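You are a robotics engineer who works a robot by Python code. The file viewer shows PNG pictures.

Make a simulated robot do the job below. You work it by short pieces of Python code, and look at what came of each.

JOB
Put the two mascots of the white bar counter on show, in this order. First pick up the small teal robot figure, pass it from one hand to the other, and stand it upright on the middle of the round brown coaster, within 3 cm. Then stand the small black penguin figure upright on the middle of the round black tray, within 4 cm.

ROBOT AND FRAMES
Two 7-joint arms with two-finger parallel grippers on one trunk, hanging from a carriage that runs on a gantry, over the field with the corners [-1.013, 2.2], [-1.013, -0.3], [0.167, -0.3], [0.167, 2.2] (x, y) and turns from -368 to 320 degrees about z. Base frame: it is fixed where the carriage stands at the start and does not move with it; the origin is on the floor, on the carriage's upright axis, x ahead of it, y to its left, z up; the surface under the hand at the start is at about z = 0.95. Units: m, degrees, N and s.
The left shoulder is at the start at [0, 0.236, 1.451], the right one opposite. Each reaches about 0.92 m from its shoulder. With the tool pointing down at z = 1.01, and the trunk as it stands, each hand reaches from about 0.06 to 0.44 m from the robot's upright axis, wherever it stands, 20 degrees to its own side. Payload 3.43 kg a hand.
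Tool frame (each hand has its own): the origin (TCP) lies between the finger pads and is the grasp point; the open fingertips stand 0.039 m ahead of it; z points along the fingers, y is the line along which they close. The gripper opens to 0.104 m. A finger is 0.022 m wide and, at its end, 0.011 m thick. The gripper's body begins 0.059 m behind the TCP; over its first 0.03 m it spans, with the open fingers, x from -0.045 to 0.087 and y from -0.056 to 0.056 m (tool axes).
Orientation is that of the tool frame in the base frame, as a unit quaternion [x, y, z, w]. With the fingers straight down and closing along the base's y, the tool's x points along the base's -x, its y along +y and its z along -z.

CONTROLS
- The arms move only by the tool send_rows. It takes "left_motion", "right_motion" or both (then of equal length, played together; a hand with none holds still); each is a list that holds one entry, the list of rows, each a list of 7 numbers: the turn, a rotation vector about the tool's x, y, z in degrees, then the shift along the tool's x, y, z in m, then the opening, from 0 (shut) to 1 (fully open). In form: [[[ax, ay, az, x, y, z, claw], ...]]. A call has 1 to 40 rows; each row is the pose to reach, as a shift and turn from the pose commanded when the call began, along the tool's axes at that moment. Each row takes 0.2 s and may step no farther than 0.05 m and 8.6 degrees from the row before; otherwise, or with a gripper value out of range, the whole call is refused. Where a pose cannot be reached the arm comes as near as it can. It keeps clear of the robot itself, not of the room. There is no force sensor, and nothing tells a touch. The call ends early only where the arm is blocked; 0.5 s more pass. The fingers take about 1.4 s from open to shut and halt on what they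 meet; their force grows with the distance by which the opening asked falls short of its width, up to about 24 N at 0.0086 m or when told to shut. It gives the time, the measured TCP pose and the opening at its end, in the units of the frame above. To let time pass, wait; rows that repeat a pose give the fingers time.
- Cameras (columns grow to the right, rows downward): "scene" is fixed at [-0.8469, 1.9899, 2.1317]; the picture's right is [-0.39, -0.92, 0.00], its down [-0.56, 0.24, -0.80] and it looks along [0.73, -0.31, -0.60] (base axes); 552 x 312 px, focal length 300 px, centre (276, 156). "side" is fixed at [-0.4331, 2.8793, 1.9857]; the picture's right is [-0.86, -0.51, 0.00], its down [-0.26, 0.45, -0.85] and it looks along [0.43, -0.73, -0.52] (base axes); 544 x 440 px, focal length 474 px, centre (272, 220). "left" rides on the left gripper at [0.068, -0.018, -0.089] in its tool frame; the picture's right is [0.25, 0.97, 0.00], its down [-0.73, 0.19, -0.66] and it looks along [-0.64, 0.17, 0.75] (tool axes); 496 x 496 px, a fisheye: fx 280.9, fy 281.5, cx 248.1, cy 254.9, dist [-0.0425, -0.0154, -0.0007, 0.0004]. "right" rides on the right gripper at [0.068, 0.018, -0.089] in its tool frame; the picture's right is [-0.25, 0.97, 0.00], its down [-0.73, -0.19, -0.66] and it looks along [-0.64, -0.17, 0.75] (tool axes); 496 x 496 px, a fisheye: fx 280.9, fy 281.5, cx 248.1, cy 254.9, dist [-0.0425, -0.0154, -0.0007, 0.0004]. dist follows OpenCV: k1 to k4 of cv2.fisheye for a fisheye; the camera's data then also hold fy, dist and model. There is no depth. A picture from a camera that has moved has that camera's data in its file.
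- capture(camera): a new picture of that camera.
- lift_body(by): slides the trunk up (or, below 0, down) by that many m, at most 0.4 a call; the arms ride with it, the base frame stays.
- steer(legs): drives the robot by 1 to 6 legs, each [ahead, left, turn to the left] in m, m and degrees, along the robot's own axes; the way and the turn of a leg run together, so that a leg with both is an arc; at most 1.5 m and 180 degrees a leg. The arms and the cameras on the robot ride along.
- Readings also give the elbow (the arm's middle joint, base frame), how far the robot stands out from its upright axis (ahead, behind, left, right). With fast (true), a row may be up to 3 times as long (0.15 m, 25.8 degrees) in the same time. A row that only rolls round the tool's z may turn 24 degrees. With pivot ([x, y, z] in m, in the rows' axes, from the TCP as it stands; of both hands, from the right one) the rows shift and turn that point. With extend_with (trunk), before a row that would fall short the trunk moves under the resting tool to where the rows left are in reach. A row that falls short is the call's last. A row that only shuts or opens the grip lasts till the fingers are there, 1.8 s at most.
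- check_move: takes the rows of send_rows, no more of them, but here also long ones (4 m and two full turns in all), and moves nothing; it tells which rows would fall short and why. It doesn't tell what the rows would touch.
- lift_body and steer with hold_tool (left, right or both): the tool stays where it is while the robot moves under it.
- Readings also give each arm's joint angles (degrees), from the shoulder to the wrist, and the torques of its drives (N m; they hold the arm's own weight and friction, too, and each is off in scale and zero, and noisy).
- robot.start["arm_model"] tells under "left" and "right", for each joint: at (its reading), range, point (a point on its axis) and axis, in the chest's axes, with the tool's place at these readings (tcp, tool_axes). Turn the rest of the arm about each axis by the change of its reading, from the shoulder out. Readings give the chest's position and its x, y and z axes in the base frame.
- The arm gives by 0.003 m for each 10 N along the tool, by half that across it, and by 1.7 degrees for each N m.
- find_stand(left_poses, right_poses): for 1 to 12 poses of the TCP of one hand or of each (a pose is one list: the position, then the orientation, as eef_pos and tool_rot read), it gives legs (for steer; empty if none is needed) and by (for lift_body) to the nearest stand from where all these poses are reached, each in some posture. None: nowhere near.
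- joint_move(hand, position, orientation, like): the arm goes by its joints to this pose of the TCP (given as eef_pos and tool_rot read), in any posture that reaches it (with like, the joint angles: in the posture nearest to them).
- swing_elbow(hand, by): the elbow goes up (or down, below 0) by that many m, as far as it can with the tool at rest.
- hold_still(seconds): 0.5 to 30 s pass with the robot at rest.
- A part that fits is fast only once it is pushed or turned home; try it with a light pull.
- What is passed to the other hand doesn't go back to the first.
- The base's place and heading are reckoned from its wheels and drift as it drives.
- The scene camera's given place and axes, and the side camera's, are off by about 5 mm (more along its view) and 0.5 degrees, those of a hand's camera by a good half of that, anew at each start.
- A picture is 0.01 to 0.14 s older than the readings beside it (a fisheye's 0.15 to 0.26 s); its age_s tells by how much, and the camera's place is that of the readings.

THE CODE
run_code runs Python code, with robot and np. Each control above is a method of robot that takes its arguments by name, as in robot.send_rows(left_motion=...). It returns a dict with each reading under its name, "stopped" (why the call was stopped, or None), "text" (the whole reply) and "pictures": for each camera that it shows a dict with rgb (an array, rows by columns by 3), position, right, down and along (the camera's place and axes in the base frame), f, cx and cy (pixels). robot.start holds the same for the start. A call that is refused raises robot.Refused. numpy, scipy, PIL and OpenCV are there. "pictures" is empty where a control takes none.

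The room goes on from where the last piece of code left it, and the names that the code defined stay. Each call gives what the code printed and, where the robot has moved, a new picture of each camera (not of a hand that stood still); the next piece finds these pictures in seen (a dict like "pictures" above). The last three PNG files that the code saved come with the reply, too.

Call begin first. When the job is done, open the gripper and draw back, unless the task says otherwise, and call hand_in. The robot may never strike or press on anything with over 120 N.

Request:
begin()

```text
The code runs in /workdir/runs/start0.
clock: 0.0
left_eef_pos: [0.4715, -0.0617, 1.2334]
left_tool_rot: [0.0, 1.0, 0.0, 0.0]
left_width: 0.104
left_joint angles: [-32.2, 15.2, 64.8, 38.1, 105.8, 163.9, 138.0]
left_joint torques: [0.43, 19.23, 16.88, 8.9, -0.02, 0.03, 0.08]
left_elbow: [0.1765, 0.1259, 1.3036]
right_eef_pos: [0.2744, -0.2948, 1.168]
right_tool_rot: [0.001, 1.0, 0.0, 0.0]
right_width: 0.104
right_joint angles: [12.1, -65.5, 80.5, 103.1, 105.8, 163.9, 93.7]
right_joint torques: [0.21, 3.17, 13.51, 9.86, -0.12, 0.02, -0.05]
right_elbow: [-0.0679, -0.2211, 1.2364]
trunk travel left (down, up): [-0.464, 0.176]
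robot x, y, heading: [-0.0001, -0.0044, -0.1]
stands out: [0.535, 0.222, 0.334, 0.361]
chest position: [-0.0007, 0.0008, 1.4502]
chest axes: [[1.0, 0.0, 0.0], [0.0, 1.0, 0.0], [0.0, 0.0, 1.0]]
at 0 s; pictures: scene, right, left, side
```

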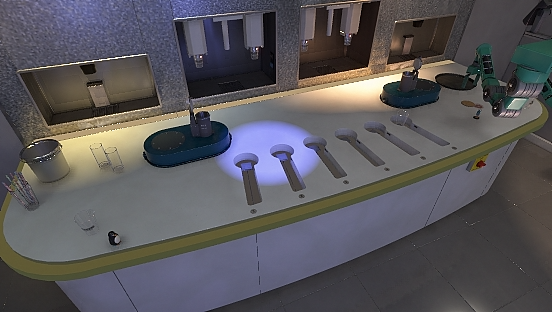

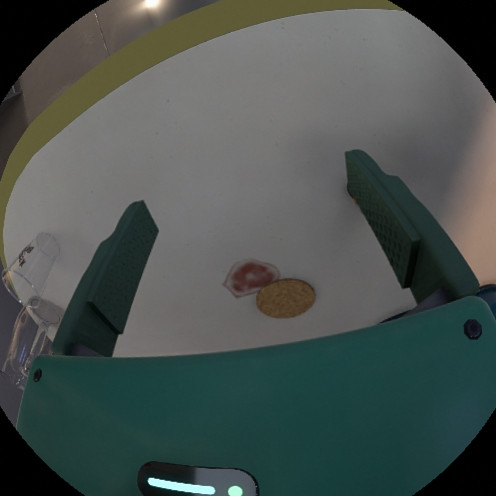

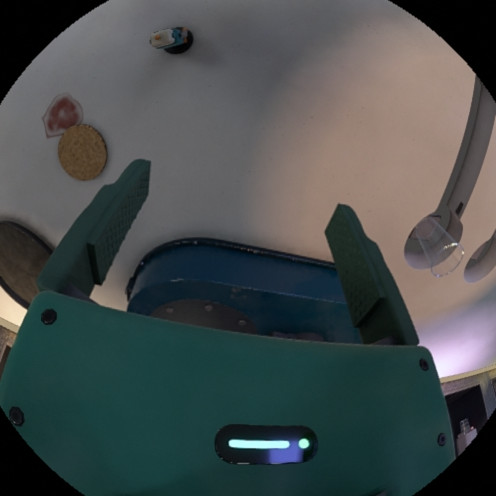

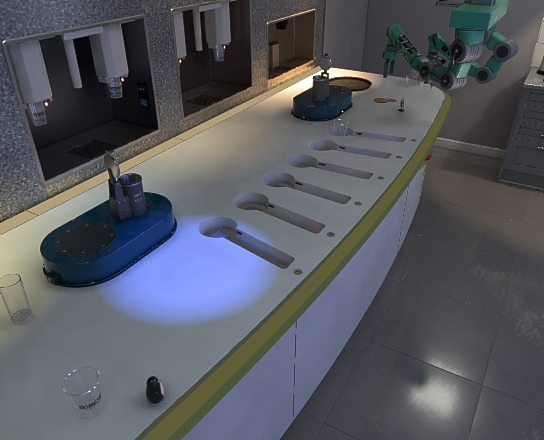

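```python
import numpy as np, cv2, json
from PIL import Image
from scipy.spatial.transform import Rotation as R
S=robot.start
print({k:(v if k not in('pictures','text') else None) for k,v in S.items()})
for k,p in S['pictures'].items():
    print(k,{a:b for a,b in p.items() if a!='rgb'})
def up(p,name,box=None,s=3):
    im=Image.fromarray(p['rgb'].astype(np.uint8))
    if box: im=im.crop(box)
    im=im.resize((int(im.width*s),int(im.height*s)),Image.BICUBIC); im.save(name)
up(S['pictures']['scene'],'a.png',(370,20,552,180),6)
up(S['pictures']['side'],'b.png',(290,0,544,170),5)
up(S['pictures']['left'],'c.png',(0,0,260,260),4)
```

```text
{'stopped': None, 'text': None, 'clock': 0.0, 'left_eef_pos': [0.4715, -0.0617, 1.2334], 'left_tool_rot': [0.0, 1.0, 0.0, 0.0], 'left_width': 0.104, 'left_joint angles': [-32.2, 15.2, 64.8, 38.1, 105.8, 163.9, 138.0], 'left_joint torques': [0.43, 19.23, 16.88, 8.9, -0.02, 0.03, 0.08], 'left_elbow': [0.1765, 0.1259, 1.3036], 'right_eef_pos': [0.2744, -0.2948, 1.168], 'right_tool_rot': [0.001, 1.0, 0.0, 0.0], 'right_width': 0.104, 'right_joint angles': [12.1, -65.5, 80.5, 103.1, 105.8, 163.9, 93.7], 'right_joint torques': [0.21, 3.17, 13.51, 9.86, -0.12, 0.02, -0.05], 'right_elbow': [-0.0679, -0.2211, 1.2364], 'trunk travel left (down, up)': [-0.464, 0.176], 'robot x, y, heading': [-0.0001, -0.0044, -0.1], 'stands out': [0.535, 0.222, 0.334, 0.361], 'chest position': [-0.0007, 0.0008, 1.4502], 'chest axes': [[1.0, 0.0, 0.0], [0.0, 1.0, 0.0], [0.0, 0.0, 1.0]], 'pictures': None, 'arm_model': {'left': {'at': [-32.19, 15.16, 64.77, 38.11, 105.82, 163.86, 138.01], 'range': [[-107.0, 107.0], [-66.0, 124.0], [-26.0, 95.0], [2.0, 147.0], [-164.0, 164.0], [-164.0, 164.0], [-172.0, 172.0]], 'point': [[0.0, 0.2359, 0.1028], [0.0, 0.2359, 0.0], [0.0358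, 0.2134, -0.1561], [0.1761, 0.1251, -0.1474], [0.281, 0.059, -0.1239], [0.4723, -0.0614, -0.0035], [0.4723, -0.0614, -0.0735]], 'axis': [[0.0, 0.0, 1.0], [-0.5328, -0.8463, 0.0], [-0.5328, -0.8463, 0.0], [-0.5328, -0.8463, 0.0], [-0.7469, 0.4702, -0.4701], [-0.5792, 0.6437, 0.5002], [0.0, 0.0, 1.0]], 'slides': [False, False, False, False, False, False, False], 'tcp': [0.4723, -0.0614, -0.218], 'tool_axes': [[-1.0, 0.0001, 0.0001], [0.0001, 1.0, 0.0], [0.0, 0.0, -1.0]]}, 'right': {'at': [12.13, -65.53, 80.53, 103.08, 105.84, 163.86, 93.7], 'range': [[-107.0, 107.0], [-66.0, 124.0], [-26.0, 95.0], [2.0, 147.0], [-164.0, 164.0], [-164.0, 164.0], [-172.0, 172.0]], 'point': [[0.0, -0.2359, 0.1028], [0.0, -0.2359, 0.0], [-0.1439, -0.205, -0.067], [-0.0675, -0.2214, -0.2134], [0.0537, -0.2474, -0.1898], [0.2746, -0.2949, -0.0693], [0.2746, -0.2949, -0.1393]], 'axis': [[0.0, 0.0, -1.0], [-0.2101, -0.9777, 0.0], [-0.2101, -0.9777, 0.0], [-0.2101, -0.9777, 0.0], [0.8626, -0.1853, 0.4707], [0.8644, 0.056, -0.4996], [0.0006, 0.0001, -1.0]], 'slides': [False, False, False, False, False, False, False], 'tcp': [0.2747, -0.2949, -0.2838], 'tool_axes': [[-1.0, -0.0001, -0.0006], [-0.0001, 1.0, 0.0001], [0.0006, 0.0001, -1.0]]}}}
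scene {'position': array([-0.8469,  1.9899,  2.1317]), 'right': array([-0.3897, -0.9209,  0.    ]), 'down': array([-0.557 ,  0.2357, -0.7964]), 'along': array([ 0.7334, -0.3104, -0.6048]), 'f': 300.4, 'cx': 276.0, 'cy': 156.0, 'age_s': 0.04}
right {'position': array([ 0.2071, -0.2771,  1.2559]), 'right': array([2.530e-01, 9.674e-01, 2.000e-04]), 'down': array([ 0.7287, -0.1908,  0.6577]), 'along': array([ 0.6363, -0.1662, -0.7533]), 'f': 280.9, 'cx': 248.1, 'cy': 254.9, 'fy': 281.5, 'dist': array([-0.0425, -0.0154, -0.0007,  0.0004]), 'model': 'fisheye', 'age_s': 0.226}
left {'position': array([ 0.4051, -0.0804,  1.3225]), 'right': array([-2.529e-01,  9.675e-01,  1.000e-04]), 'down': array([0.7288, 0.1904, 0.6577]), 'along': array([ 0.6362,  0.1664, -0.7533]), 'f': 280.9, 'cx': 248.1, 'cy': 254.9, 'fy': 281.5, 'dist': array([-0.0425, -0.0154, -0.0007,  0.0004]), 'model': 'fisheye', 'age_s': 0.235}
side {'position': array([-0.4331,  2.8793,  1.9857]), 'right': array([-0.8611, -0.5085,  0.    ]), 'down': array([-0.2649,  0.4485, -0.8536]), 'along': array([ 0.4341, -0.735 , -0.5209]), 'f': 473.8, 'cx': 272.0, 'cy': 220.0, 'age_s': 0.05}
at 0 s; pictures: a.png, b.png, c.png
```

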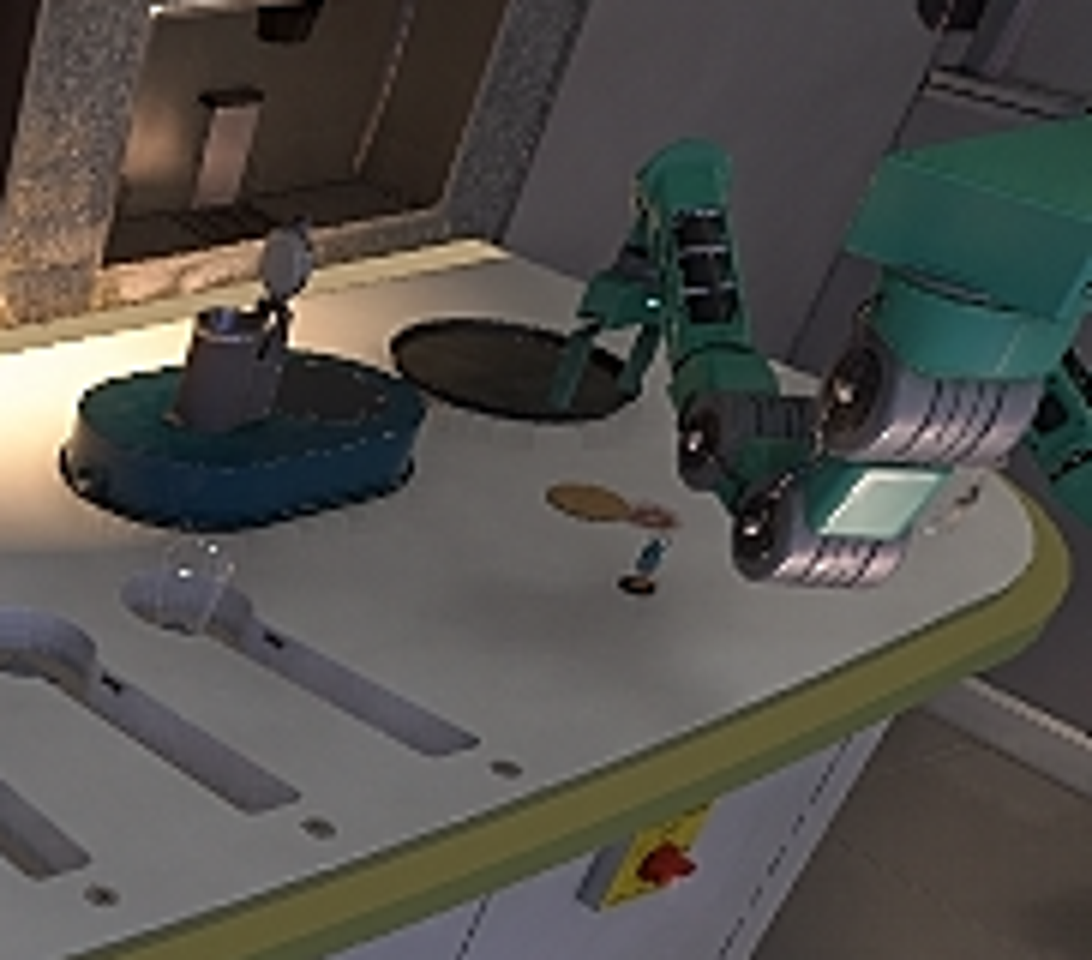

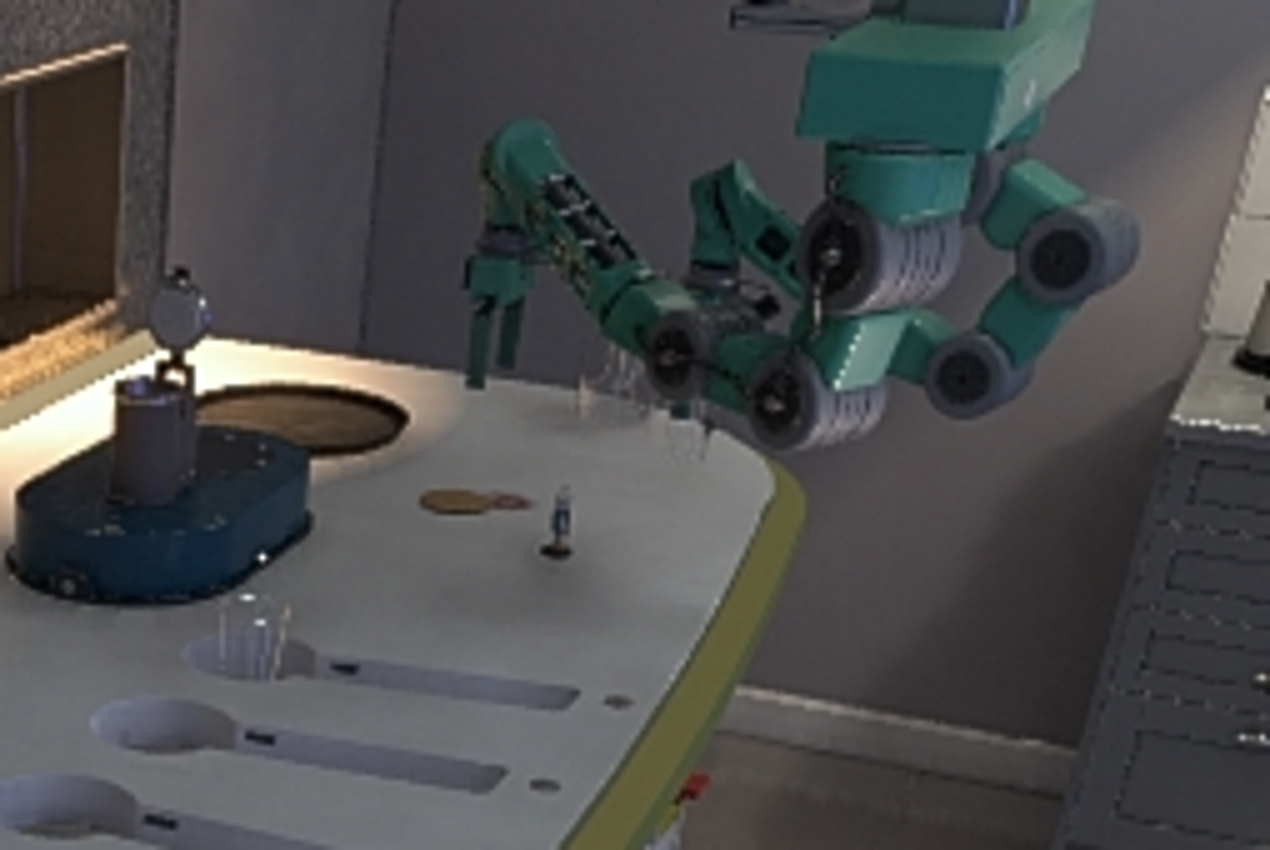

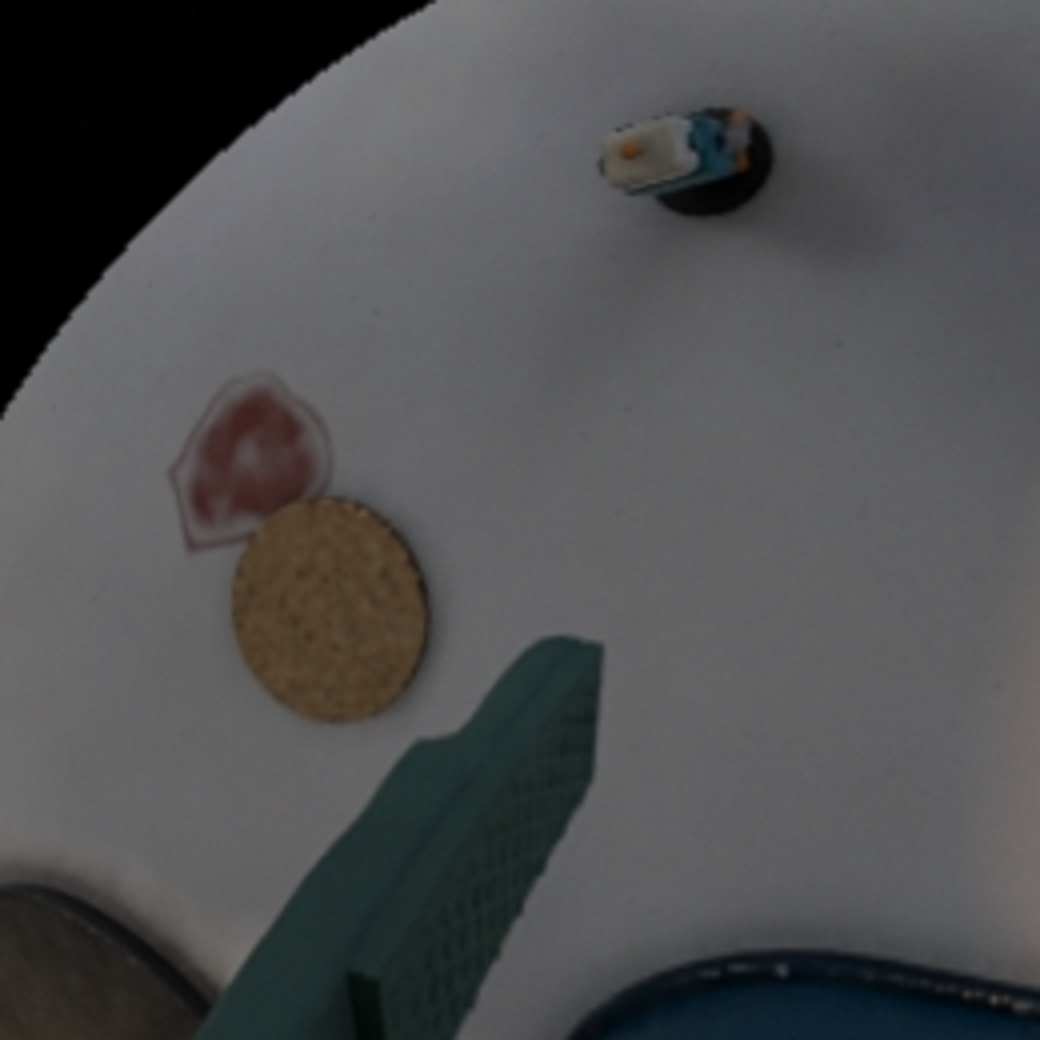

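```python
def ray(p,u,v):
    if p.get('model')=='fisheye':
        K=np.array([[p['f'],0,p['cx']],[0,p['fy'],p['cy']],[0,0,1.]])
        xd=(u-p['cx'])/p['f']; yd=(v-p['cy'])/p['fy']; td=np.hypot(xd,yd); th=td
        k=p['dist']
        for _ in range(20):
            f=th*(1+k[0]*th**2+k[1]*th**4+k[2]*th**6+k[3]*th**8)-td
            df=1+3*k[0]*th**2+5*k[1]*th**4+7*k[2]*th**6+9*k[3]*th**8
            th-=f/df
        s=np.sin(th)/max(td,1e-9)
        d=np.array([xd*s,yd*s,np.cos(th)])
    else:
        d=np.array([(u-p['cx'])/p['f'],(v-p['cy'])/p['f'],1.])
    w=d[0]*np.array(p['right'])+d[1]*np.array(p['down'])+d[2]*np.array(p['along'])
    return np.array(p['position']),w/np.linalg.norm(w)
def onz(p,u,v,z):
    o,d=ray(p,u,v); return o+d*(z-o[2])/d[2]
def proj(p,X):
    X=np.array(X)-p['position']; x,y,z=X@p['right'],X@p['down'],X@p['along']
    if p.get('model')=='fisheye':
        r=np.hypot(x,y); th=np.arctan2(r,z); k=p['dist']
        td=th*(1+k[0]*th**2+k[1]*th**4+k[2]*th**6+k[3]*th**8)
        return np.array([p['cx']+p['f']*td*x/max(r,1e-9),p['cy']+p['fy']*td*y/max(r,1e-9)])
    return np.array([p['cx']+p['f']*x/z,p['cy']+p['f']*y/z])
def tri(obs):
    A=np.zeros((3,3));b=np.zeros(3)
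    rs=[ray(*o) for o in obs]
    for o,d in rs:
        M=np.eye(3)-np.outer(d,d);A+=M;b+=M@o
    X=np.linalg.solve(A,b)
    return X,[float(np.linalg.norm(np.cross(X-o,d))) for o,d in rs]
np.set_printoptions(precision=4,suppress=True)
P=S['pictures']
print('coaster',tri([(P['left'],82.5,152.5),(P['right'],286,298)]))
print('coaster',onz(P['left'],82.5,152.5,.955),onz(P['right'],286,298,.955),onz(P['side'],381,100,.955),onz(P['scene'],468,103.7,.955))
print('fig base',onz(P['left'],177,40,.955),onz(P['side'],401,110,.955),onz(P['scene'],476,117.5,.955))
print('fig top',tri([(P['left'],157,37.5),(P['side'],402.5,97.5)]))
print('tray',onz(P['side'],349,84,.96),onz(P['scene'],456,81.5,.96))
print('peng',onz(P['side'],155,399,.95),onz(P['scene'],115,243,.95),tri([(P['side'],154,389),(P['scene'],114,238)]))
print('glass',onz(P['side'],88,408,.95),onz(P['scene'],88,226,.95))
up(P['scene'],'a.png',(0,120,200,280),6)
up(P['side'],'b.png',(40,340,200,440),7)
up(P['right'],'c.png',(0,130,400,400),3)
```

```text
coaster (array([ 0.5826, -0.3072,  0.944 ]), [0.00031932755738364304, 0.0003193275573835061])
coaster [ 0.5772 -0.3003  0.955 ] [ 0.5697 -0.3063  0.955 ] [ 0.5921 -0.3868  0.955 ] [ 0.6205 -0.383   0.955 ]
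fig base [ 0.3948 -0.1746  0.955 ] [ 0.401  -0.2428  0.955 ] [ 0.4295 -0.2424  0.955 ]
fig top (array([ 0.3901, -0.1696,  1.0607]), [0.006492082526605082, 0.006492082526604971])
tray [ 0.9432 -0.6392  0.96  ] [ 0.9886 -0.6587  0.96  ]
peng [0.2382 2.339  0.95  ] [0.2577 2.3455 0.95  ] (array([0.2398, 2.3369, 0.9942]), [0.0062710309580776835, 0.006271030958078078])
glass [0.3662 2.4461 0.95  ] [0.4202 2.4696 0.95  ]
at 0 s; pictures: a.png, b.png, c.png
```

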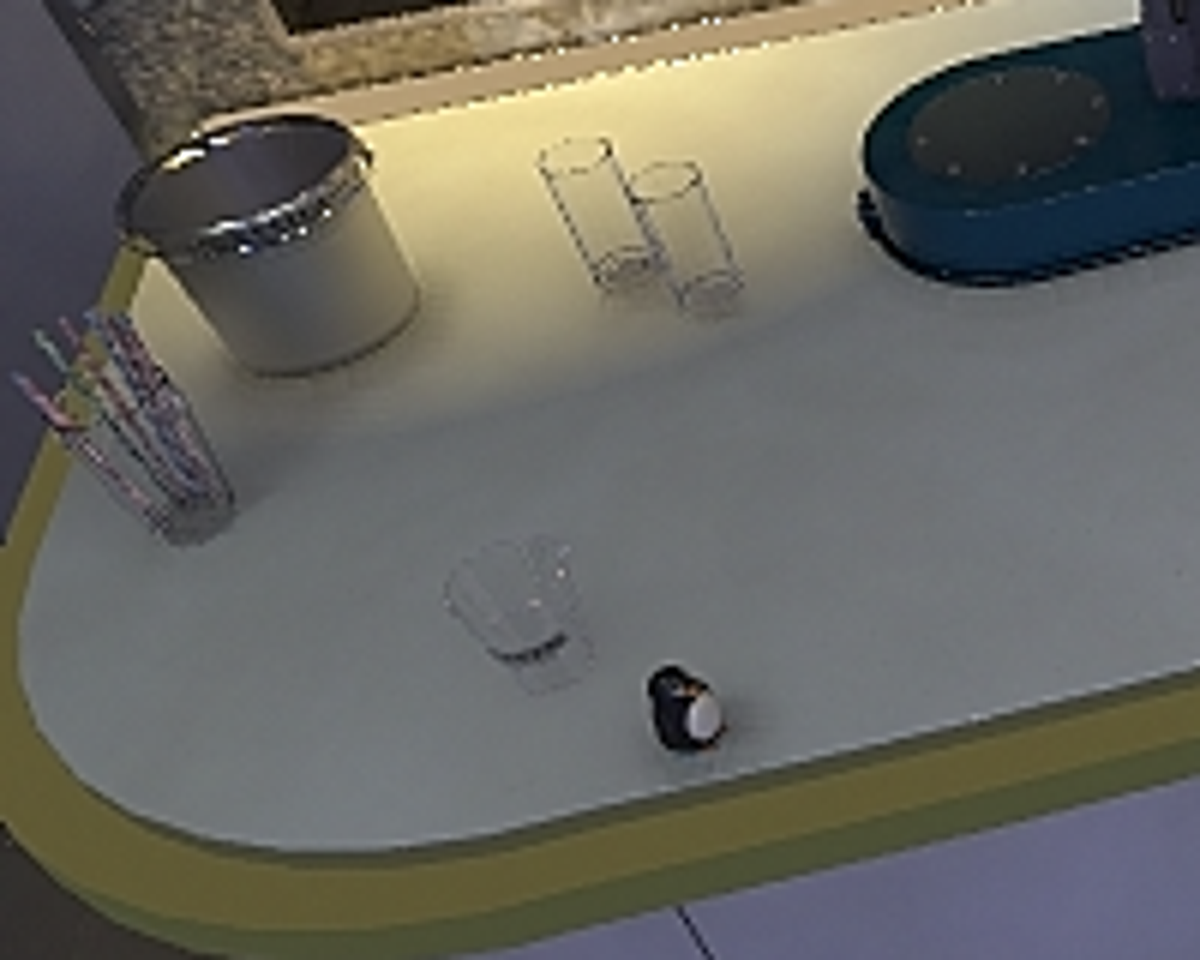

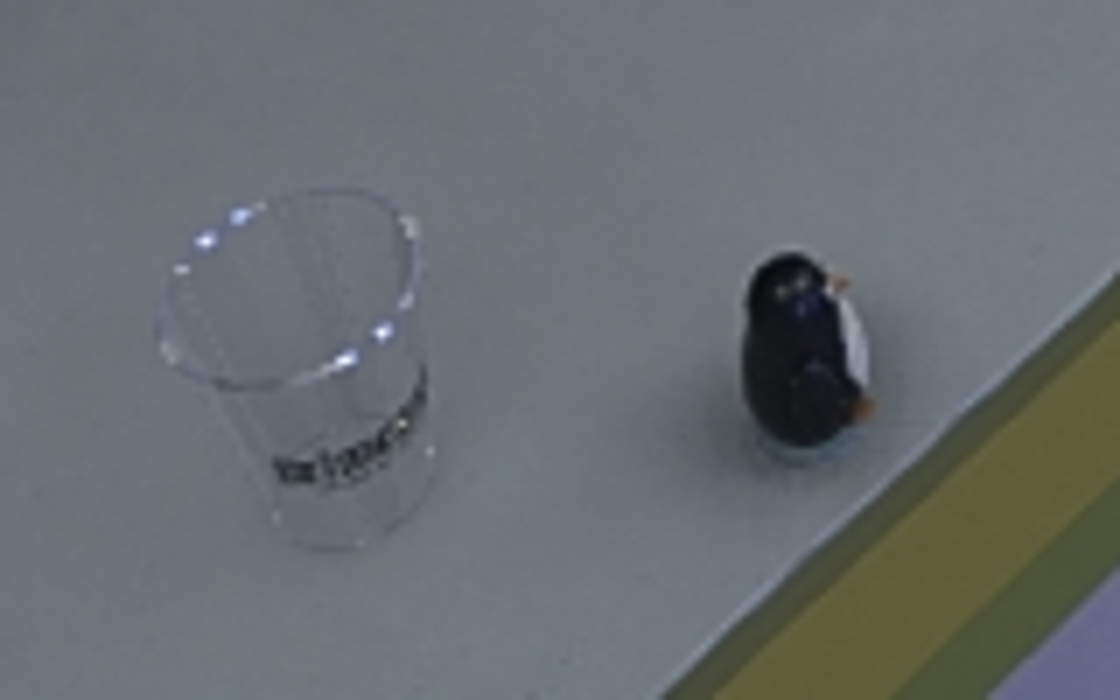

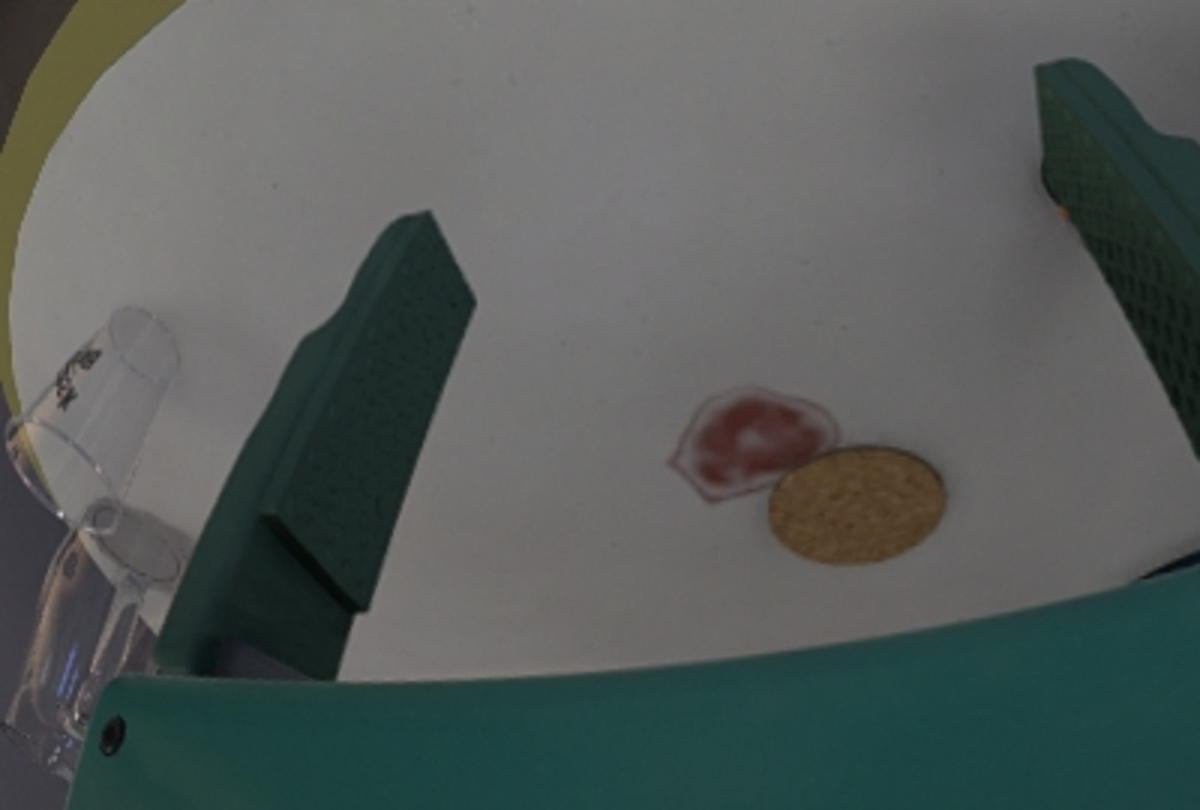

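```python
from scipy.spatial.transform import Slerp
st={'last':S}
cmd={}
def sync(r,hands=('left','right')):
    st['last']=r
    for h in hands:
        cmd[h]=dict(p=np.array(r[h+'_eef_pos']),R=R.from_quat(r[h+'_tool_rot']),g=cmd.get(h,{}).get('g',1.0))
sync(S)
def show(r):
    for h in('left','right'):
        print(h,r[h+'_eef_pos'],r[h+'_tool_rot'],'w',r[h+'_width'],'q',r[h+'_joint angles'],'elbow',r[h+'_elbow'])
    print('t',r['clock'],'base',r['robot x, y, heading'],'chest',r['chest position'],'stopped',r['stopped'])
def path(h,wps,step=0.025,rstep=5.0,n=None):
    # wps: list of (p,R,g) absolute; returns absolute samples
    p0,R0,g0=cmd[h]['p'],cmd[h]['R'],cmd[h]['g']; out=[]
    for p,Rr,g in wps:
        p=p0 if p is None else np.array(p,float); Rr=R0 if Rr is None else Rr; g=g0 if g is None else g
        k=n or max(1,int(np.ceil(max(np.linalg.norm(p-p0)/step,np.degrees((R0.inv()*Rr).magnitude())/rstep))))
        rv=(R0.inv()*Rr).as_rotvec()
        for i in range(1,k+1):
            t=i/k; out.append((p0+(p-p0)*t,R0*R.from_rotvec(rv*t),g))
        p0,R0,g0=p,Rr,g
    return out
def torows(h,samples):
    p0,R0=cmd[h]['p'],cmd[h]['R']
    return [[*map(float,np.degrees((R0.inv()*Rr).as_rotvec())),*map(float,R0.inv().apply(p-p0)),float(g)] for p,Rr,g in samples]
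def play(samp,verbose=True,**kw):
    N=max(len(v) for v in samp.values())
    samp={h:v+[v[-1]]*(N-len(v)) for h,v in samp.items()}
    for i in range(0,N,40):
        r=robot.send_rows(**{h+'_motion':[torows(h,v[i:i+40])] for h,v in samp.items()},**kw)
        st['last']=r
        for h,v in samp.items():
            p,Rr,g=v[i:i+40][-1]; cmd[h]=dict(p=p,R=Rr,g=g)
        bad=[h for h in samp if np.linalg.norm(np.array(r[h+'_eef_pos'])-cmd[h]['p'])>0.006 or np.degrees((R.from_quat(r[h+'_tool_rot']).inv()*cmd[h]['R']).magnitude())>3]
        if r['stopped'] or bad:
            print('!!! short/stopped',bad,r['text']); sync(r,tuple(samp)); break
    if verbose: show(r)
    return r
def go(h,p=None,Rr=None,g=None,step=0.025,rstep=5.0,**kw):
    return play({h:path(h,[(p,Rr,g)],step,rstep)},**kw)
def chk(h,wps):
    p0,R0=cmd[h]['p'],cmd[h]['R']
    s=[(np.array(p,float),Rr,1.0) for p,Rr in wps]
    r=robot.check_move(**{h+'_motion':[torows(h,s)]}); return r['text']
def frame(z,x=None,y=None):
    z=np.array(z,float);z/=np.linalg.norm(z)
    if x is not None:
        x=np.array(x,float);x-=z*(x@z);x/=np.linalg.norm(x);y=np.cross(z,x)
    else:
        y=np.array(y,float);y-=z*(y@z);y/=np.linalg.norm(y);x=np.cross(y,z)
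    return R.from_matrix(np.c_[x,y,z])
def ori(az,down):
    # fingers point along azimuth az, pitched 'down' degrees below the horizontal; camera side up/back
    a=np.radians(az);d=np.radians(down)
    z=[np.cos(a)*np.cos(d),np.sin(a)*np.cos(d),-np.sin(d)]
    return frame(z,y=[np.sin(a),-np.cos(a),0])
print(ori(0,90).as_quat(),ori(180,90).as_quat(),ori(0,0).as_matrix())
print(chk('right',[([0.30,-0.19,1.15],R.from_quat([0,1,0,0]))]))
```

```text
[1. 0. 0. 0.] [ 0.  1.  0. -0.] [[ 0.  0.  1.]
 [ 0. -1.  0.]
 [ 1.  0.  0.]]
every row is in reach
at 0 s; pictures: scene, side
```

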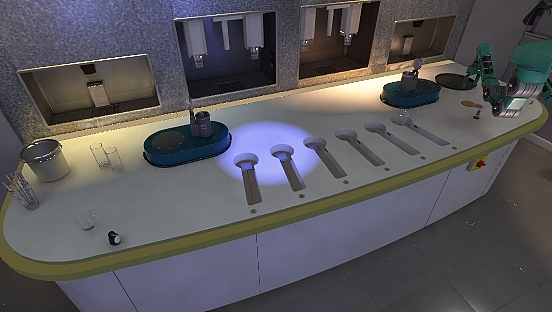

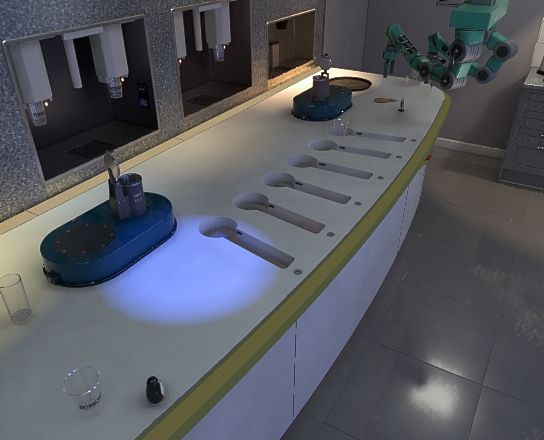

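```python
D=R.from_quat([0,1,0,0])
r=go('right',[0.30,-0.20,1.135],D)
V={}
V['r1']=robot.capture(camera='right')['pictures']['right']
c=proj(V['r1'],[0.395,-0.177,1.0]);print(c)
def crop(p,X,name,half=70,s=6,gain=1.5):
    c=proj(p,X); u,v=int(round(c[0])),int(round(c[1]))
    im=Image.fromarray(np.clip(p['rgb'].astype(float)*gain,0,255).astype(np.uint8)).crop((u-half,v-half,u+half,v+half)).resize((2*half*s,2*half*s),Image.BICUBIC)
    a=np.array(im)
    for k in range((u-half)//20*20+20,u+half,20):
        x=int((k-(u-half)+.5)*s); cv2.line(a,(x,0),(x,10),(255,255,0),1); cv2.putText(a,str(k),(x-14,24),0,0.45,(255,255,0),1)
    for k in range((v-half)//20*20+20,v+half,20):
        y=int((k-(v-half)+.5)*s); cv2.line(a,(0,y),(10,y),(255,255,0),1); cv2.putText(a,str(k),(12,y+4),0,0.45,(255,255,0),1)
    Image.fromarray(a).save(name); print(name,'origin',u-half,v-half,'scale',s)
crop(V['r1'],[0.395,-0.177,1.0],'a.png')
```

```text
left [0.4715, -0.0617, 1.2332] [0.0, 1.0, 0.0, 0.0] w 0.104 q [-32.2, 15.1, 64.4, 38.5, 106.0, 163.6, 138.2] elbow [0.1742, 0.1245, 1.3032]
right [0.2966, -0.2005, 1.1354] [0.001, 1.0, -0.001, 0.0] w 0.104 q [-7.0, -53.6, 68.5, 102.5, 107.9, 161.5, 115.1] elbow [-0.0511, -0.2447, 1.2091]
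t 1.5 base [-0.0001, -0.0044, -0.1] chest [-0.0004, -0.0, 1.4526] stopped None
[295.5335 228.152 ]
a.png origin 226 158 scale 6
at 2 s; pictures: scene, right, side, a.png
```

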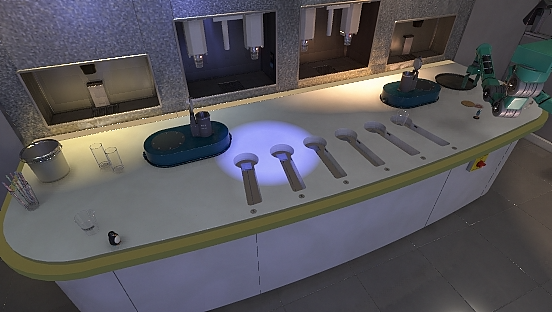

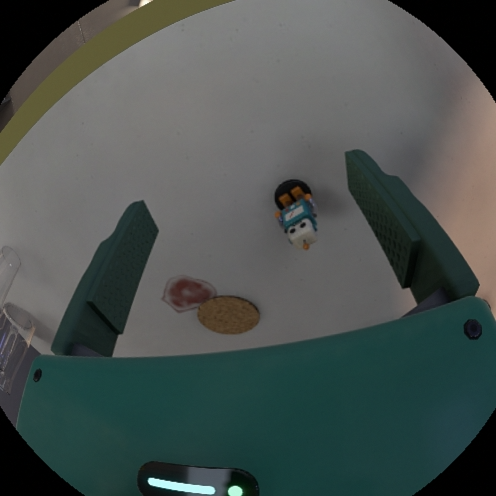

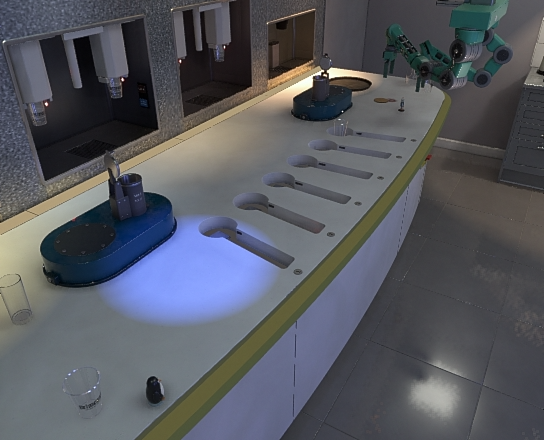

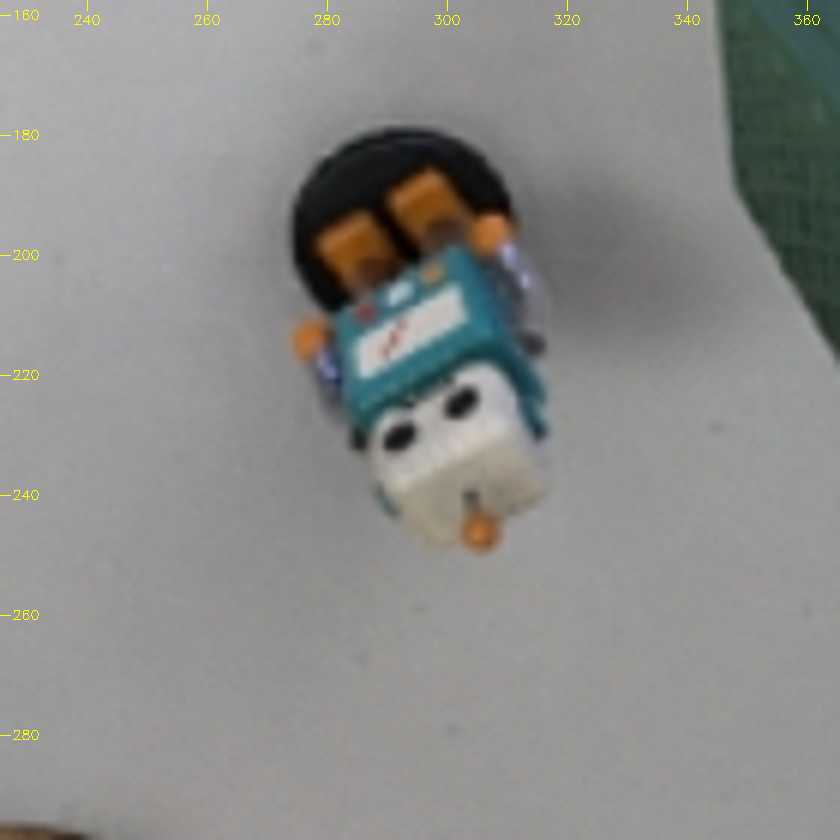

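```python
r=robot.hold_still(seconds=0.5); show(r)
print('ball',tri([(V['r1'],305.3,246),(P['left'],157,37)]))
print('base',tri([(V['r1'],292.3,195.5),(P['left'],177,39.5)]))
print('coaster',tri([(V['r1'],228,314.5),(P['left'],82.5,152.5),(P['right'],286,298)]))
r=go('left',[0.47,-0.06,1.16],D)
V['l1']=robot.capture(camera='left')['pictures']['left']
crop(V['l1'],[0.395,-0.177,1.0],'a.png')
```

```text
left [0.4715, -0.0617, 1.2333] [0.0, 1.0, 0.0, 0.0] w 0.104 q [-32.2, 15.1, 64.4, 38.5, 106.0, 163.7, 138.2] elbow [0.1742, 0.1245, 1.3032]
right [0.2965, -0.2007, 1.1355] [0.001, 1.0, 0.0, 0.0] w 0.104 q [-6.9, -53.6, 68.4, 102.6, 108.0, 161.5, 114.9] elbow [-0.0511, -0.2447, 1.2091]
t 2.0 base [-0.0001, -0.0044, -0.1] chest [-0.0004, -0.0, 1.4525] stopped None
ball (array([ 0.3938, -0.1742,  1.0328]), [0.0026102752712036425, 0.0026102752712035254])
base (array([ 0.3924, -0.1749,  0.943 ]), [0.0031606538720905927, 0.003160653872090624])
coaster (array([ 0.5825, -0.3078,  0.9438]), [0.0011300722959438705, 0.0007639441167031883, 0.0005564599349277352])
left [0.4726, -0.0606, 1.1596] [0.0, 1.0, 0.0, 0.0] w 0.104 q [-32.1, 12.8, 51.1, 49.8, 117.9, 150.4, 150.0] elbow [0.1667, 0.1299, 1.2564]
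right [0.2965, -0.2007, 1.1355] [0.001, 1.0, 0.0, 0.0] w 0.104 q [-6.9, -53.6, 68.5, 102.6, 108.0, 161.5, 114.9] elbow [-0.0511, -0.2447, 1.2091]
t 3.1 base [-0.0001, -0.0044, -0.1] chest [-0.0004, -0.0, 1.4524] stopped None
a.png origin 71 -34 scale 6
at 3 s; pictures: scene, left, side, a.png
```

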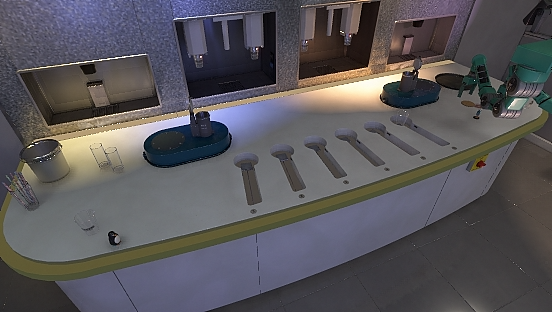

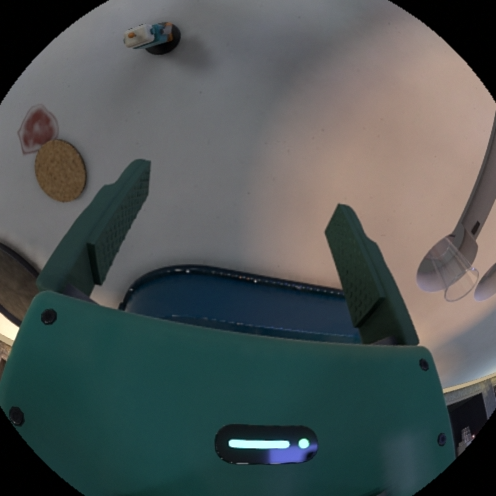

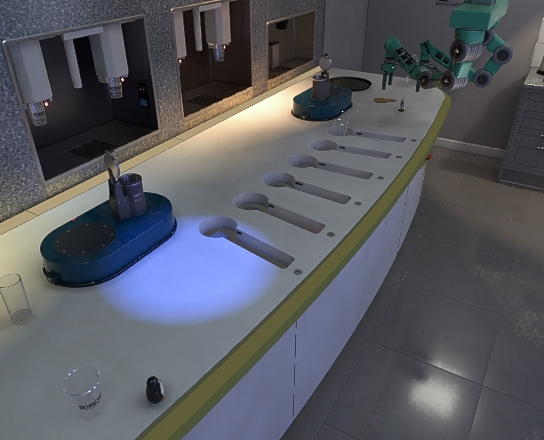

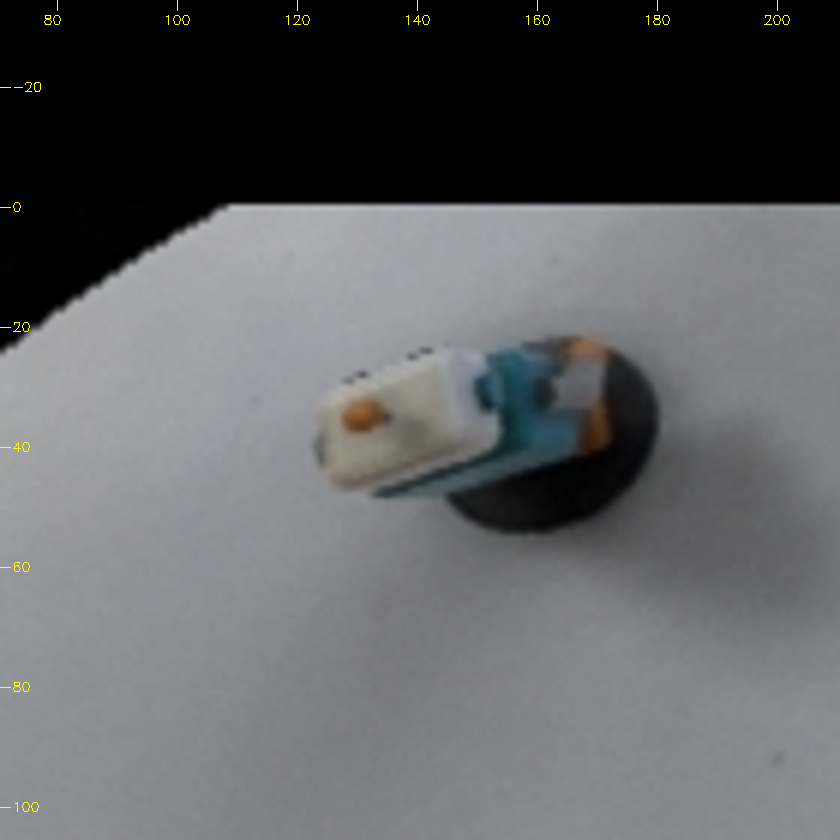

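```python
from scipy.optimize import least_squares
AM=S['arm_model']
def fk(h,q,chest=None):
    m=AM[h]; T=np.eye(4); pts=[]
    for i in range(7):
        a=np.array(m['axis'][i]);a=a/np.linalg.norm(a);p=np.array(m['point'][i])
        pts.append((T@np.r_[p,1])[:3])
        Ri=R.from_rotvec(a*np.radians(q[i]-m['at'][i])).as_matrix()
        Ti=np.eye(4);Ti[:3,:3]=Ri;Ti[:3,3]=p-Ri@p;T=T@Ti
    tcp=(T@np.r_[m['tcp'],1])[:3]; Rm=T[:3,:3]@np.array(m['tool_axes']).T
    if chest is None: chest=(np.array(st['last']['chest position']),np.array(st['last']['chest axes']).T)
    c,C=chest
    return c+C@tcp,R.from_matrix(C@Rm),np.array([c+C@p for p in pts])
def ik(h,p,Rr,q0,chest=None,w=1e-4):
    lo,hi=np.array(AM[h]['range']).T; q0=np.clip(np.array(q0,float),lo+.01,hi-.01)
    def f(q):
        a,b,_=fk(h,q,chest); return np.r_[a-p,0.2*(b.inv()*Rr).as_rotvec(),w*(q-q0)/57]
    s=least_squares(f,q0,bounds=(lo,hi),max_nfev=100)
    return s.x,np.linalg.norm(s.fun[:6])
def iks(h,p,Rr,n=12,chest=None):
    lo,hi=np.array(AM[h]['range']).T; rng=np.random.default_rng(0); out=[]
    for i in range(n):
        q,e=ik(h,np.array(p),Rr,st['last'][h+'_joint angles'] if i==0 else lo+(hi-lo)*rng.random(7),chest)
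        if e<1e-3: out.append(q); print(np.round(q),'zs',np.round(fk(h,q,chest)[2][2:,2],3),'elbow',np.round(fk(h,q,chest)[2][3],2))
    return out
for h in('left','right'):
    a,b,_=fk(h,st['last'][h+'_joint angles']);print(a,b.as_quat(),st['last'][h+'_eef_pos'])
print('ball',tri([(V['r1'],305.3,246),(V['l1'],130.5,34.5),(P['left'],157,37)]))
print('base',tri([(V['r1'],292.3,195.5),(V['l1'],161.5,37.7)]))
for nm,(u,v),z in [('eyeL',(292,230.3),1.012),('eyeR',(302.3,224.3),1.012),('handL',(277.3,214),.975),('handR',(307,196.3),.975),('headFL',(291.5,240.5),1.02),('headFR',(312.5,229),1.02)]:
    print(nm,onz(V['r1'],u,v,z))
for nm,(u,v),z in [('a',(127,47.5),1.02),('b',(149,39),1.02),('c',(122.5,32.5),1.02),('d',(145,23.5),1.02)]:
    print(nm,onz(V['l1'],u,v,z))
print('hand',tri([(V['r1'],307,196.3),(V['l1'],168,23.5)]))
print('ear',tri([(V['r1'],315,228),(V['l1'],151.5,30.5)]))
print('shoulder',tri([(V['r1'],314.5,214.7),(V['l1'],161,30.5)]))
iks('left',[0.393,-0.15,1.0],ori(-100,30))
```

```text
[ 0.4718 -0.0605  1.1598] [-0.0003  1.     -0.0005 -0.0002] [0.4726, -0.0606, 1.1596]
[ 0.2967 -0.2001  1.136 ] [-0.0002  1.     -0.0002  0.0005] [0.2965, -0.2007, 1.1355]
ball (array([ 0.394 , -0.1742,  1.0324]), [0.0025646251408576954, 0.00031966880848605453, 0.0026760013649816364])
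base (array([ 0.3929, -0.1738,  0.9414]), [0.0020644650117728493, 0.0020644650117727513])
eyeL [ 0.3878 -0.1809  1.012 ]
eyeR [ 0.3833 -0.1703  1.012 ]
handL [ 0.3907 -0.1926  0.975 ]
handR [ 0.3765 -0.1584  0.975 ]
headFL [ 0.3933 -0.1833  1.02  ]
headFR [ 0.3848 -0.1622  1.02  ]
a [ 0.4064 -0.1798  1.02  ]
b [ 0.3982 -0.1614  1.02  ]
c [ 0.3913 -0.1877  1.02  ]
d [ 0.383  -0.1687  1.02  ]
hand (array([ 0.3775, -0.1603,  0.9756]), [0.0021936388035503607, 0.0021936388035504375])
ear (array([ 0.3888, -0.1609,  1.0158]), [0.0019436896017317982, 0.0019436896017318778])
shoulder (array([ 0.3871, -0.158 ,  0.9972]), [0.0025091910819923643, 0.00250919108199239])
[ -25.  -14.   65.   27. -142.   84. -117.] zs [1.295 1.223 1.161 1.107 1.072] elbow [0.1  0.19 1.22]
[ -25.    1.   20.   68. -147.   91. -110.] zs [1.291 1.153 1.113 1.107 1.072] elbow [0.09 0.19 1.15]
[ -25.   -1.   24.   65. -147.   90. -110.] zs [1.291 1.157 1.116 1.107 1.072] elbow [0.09 0.19 1.16]
[ -25.    5.   11.   73. -148.   91. -109.] zs [1.291 1.147 1.108 1.107 1.072] elbow [0.09 0.2  1.15]
at 3 s; pictures: none, as the robot has not moved
```

```python
print('side grasp');iks('left',[0.393-0.04,-0.175+0.1,1.08],ori(-68,30),n=25)
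print('side grasp, camera below');iks('left',[0.393-0.04,-0.175+0.1,1.08],ori(-68,30)*R.from_euler('z',180,degrees=True),n=10)
print('right top a');iks('right',[0.393,-0.175,1.15],ori(-68,90),n=10)
print('right top b');iks('right',[0.393,-0.175,1.15],ori(112,90),n=10)
print('right top place a');iks('right',[0.583,-0.308,1.05],ori(-68,90),n=10)
print('right top place b');iks('right',[0.583,-0.308,1.05],ori(112,90),n=10)
print(chk('left',[([0.35,-0.07,1.12],ori(-68,30))]))
```

```text
side grasp
[ -26.  -33.   30.  104. -155.   67.  -70.] zs [1.317 1.154 1.139 1.187 1.152] elbow [-0.06  0.26  1.15]
[ -26.  -30.   24.  108. -156.   68.  -69.] zs [1.312 1.147 1.135 1.187 1.152] elbow [-0.05  0.26  1.15]
[ -26.  -27.   18.  111. -156.   69.  -69.] zs [1.308 1.142 1.132 1.187 1.152] elbow [-0.05  0.26  1.14]
[-26. -29.  23. 109.  62. -68. 148.] zs [1.311 1.146 1.134 1.187 1.152] elbow [-0.05  0.26  1.15]
[ -26.  -66.   85.   67. -144.   56.  -79.] zs [1.386 1.246 1.202 1.187 1.152] elbow [-0.05  0.26  1.25]
[-26. -53.  64.  83.  64. -61. 139.] zs [1.355 1.203 1.173 1.187 1.152] elbow [-0.06  0.26  1.2 ]
[ -26.  -54.   65.   81. -149.   61.  -74.] zs [1.357 1.206 1.175 1.187 1.152] elbow [-0.06  0.26  1.21]
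[-26. -65.  83.  69.  66. -56. 131.] zs [1.383 1.242 1.199 1.187 1.152] elbow [-0.05  0.26  1.24]
[-26. -33.  29. 104.  62. -67. 147.] zs [1.317 1.153 1.139 1.187 1.152] elbow [-0.06  0.26  1.15]
side grasp, camera below
[ -26.  -34.   31.  104. -155.   67.  110.] zs [1.318 1.155 1.14  1.187 1.152] elbow [-0.06  0.26  1.15]
right top a
[ -9. -37.  81.  71. 113. 156.  10.] zs [1.323 1.234 1.253 1.364 1.294] elbow [ 0.04 -0.23  1.23]
[ -9. -34.  76.  75. 108. 162.   5.] zs [1.318 1.224 1.246 1.364 1.294] elbow [ 0.05 -0.23  1.22]
[  -9.  -45.   95.   61.   58. -145.  -46.] zs [1.338 1.263 1.272 1.364 1.294] elbow [ 0.03 -0.23  1.26]
[  -9.  -45.   95.   61.   58. -145.  -46.] zs [1.338 1.263 1.272 1.364 1.294] elbow [ 0.03 -0.23  1.26]
right top b
right top place a
[  7.  20.  36.  43. 137. 123.  18.] zs [1.3   1.241 1.224 1.265 1.195] elbow [ 0.21 -0.26  1.24]
[  7.  23.  26.  52. 135. 126.  16.] zs [1.304 1.228 1.215 1.265 1.195] elbow [ 0.21 -0.26  1.23]
[   7.   17.   64.    8.   35. -108.  -84.] zs [1.298 1.309 1.269 1.264 1.194] elbow [ 0.21 -0.26  1.31]
[   7.   16.   63.   10.   35. -109.  -84.] zs [1.297 1.305 1.267 1.264 1.194] elbow [ 0.21 -0.26  1.3 ]
right top place b
left hand would fall short: row 1 (row 1: joint 6, 7 at its end (1 is at the shoulder); short by 0.092 m and 87.0 degrees; another posture of the arm reaches the last pose; with extend_with the robot looks for a place from which the rows are in reach)
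at 3 s; pictures: scene, side
```

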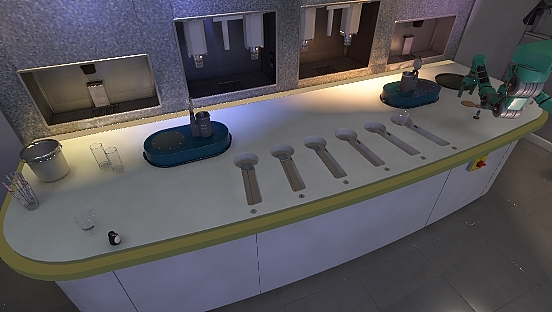

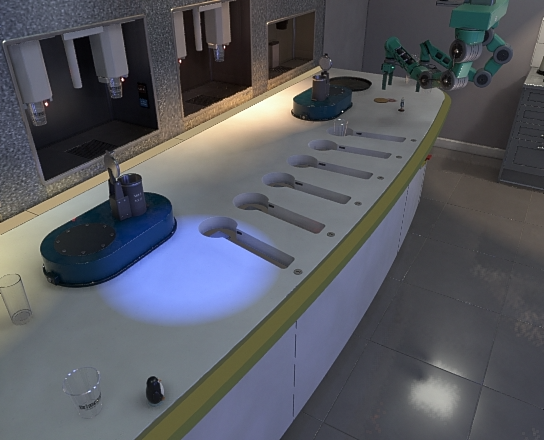

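```python
F=np.array([0.3932,-0.1745,0.94])
AZ=-68
u=np.array([np.cos(np.radians(AZ)),np.sin(np.radians(AZ)),0]); 
tgt=F+0.13*u+[0,0,0.17]
wps=[([0.36,-0.33,1.17],ori(236,90)),(tgt,ori(AZ,90))]
print(chk('right',wps))
r=play({'right':path('right',[(p,o,None) for p,o in wps],rstep=7)})
V['r2']=robot.capture(camera='right')['pictures']['right']
crop(V['r2'],F+[0,0,.05],'a.png')
```

```text
every row is in reach
left [0.4726, -0.0606, 1.1598] [0.0, 1.0, 0.0, 0.0] w 0.104 q [-32.1, 12.8, 52.1, 49.1, 117.0, 151.4, 149.1] elbow [0.1666, 0.1332, 1.2523]
right [0.4417, -0.295, 1.1106] [0.83, -0.558, -0.001, 0.003] w 0.104 q [7.5, -27.6, 81.6, 54.8, 125.7, 140.2, 6.1] elbow [0.0785, -0.2467, 1.2371]
t 6.9 base [-0.0001, -0.0044, -0.1] chest [0.0005, -0.0008, 1.4472] stopped None
a.png origin 209 195 scale 6
at 7 s; pictures: scene, right, side, a.png
```

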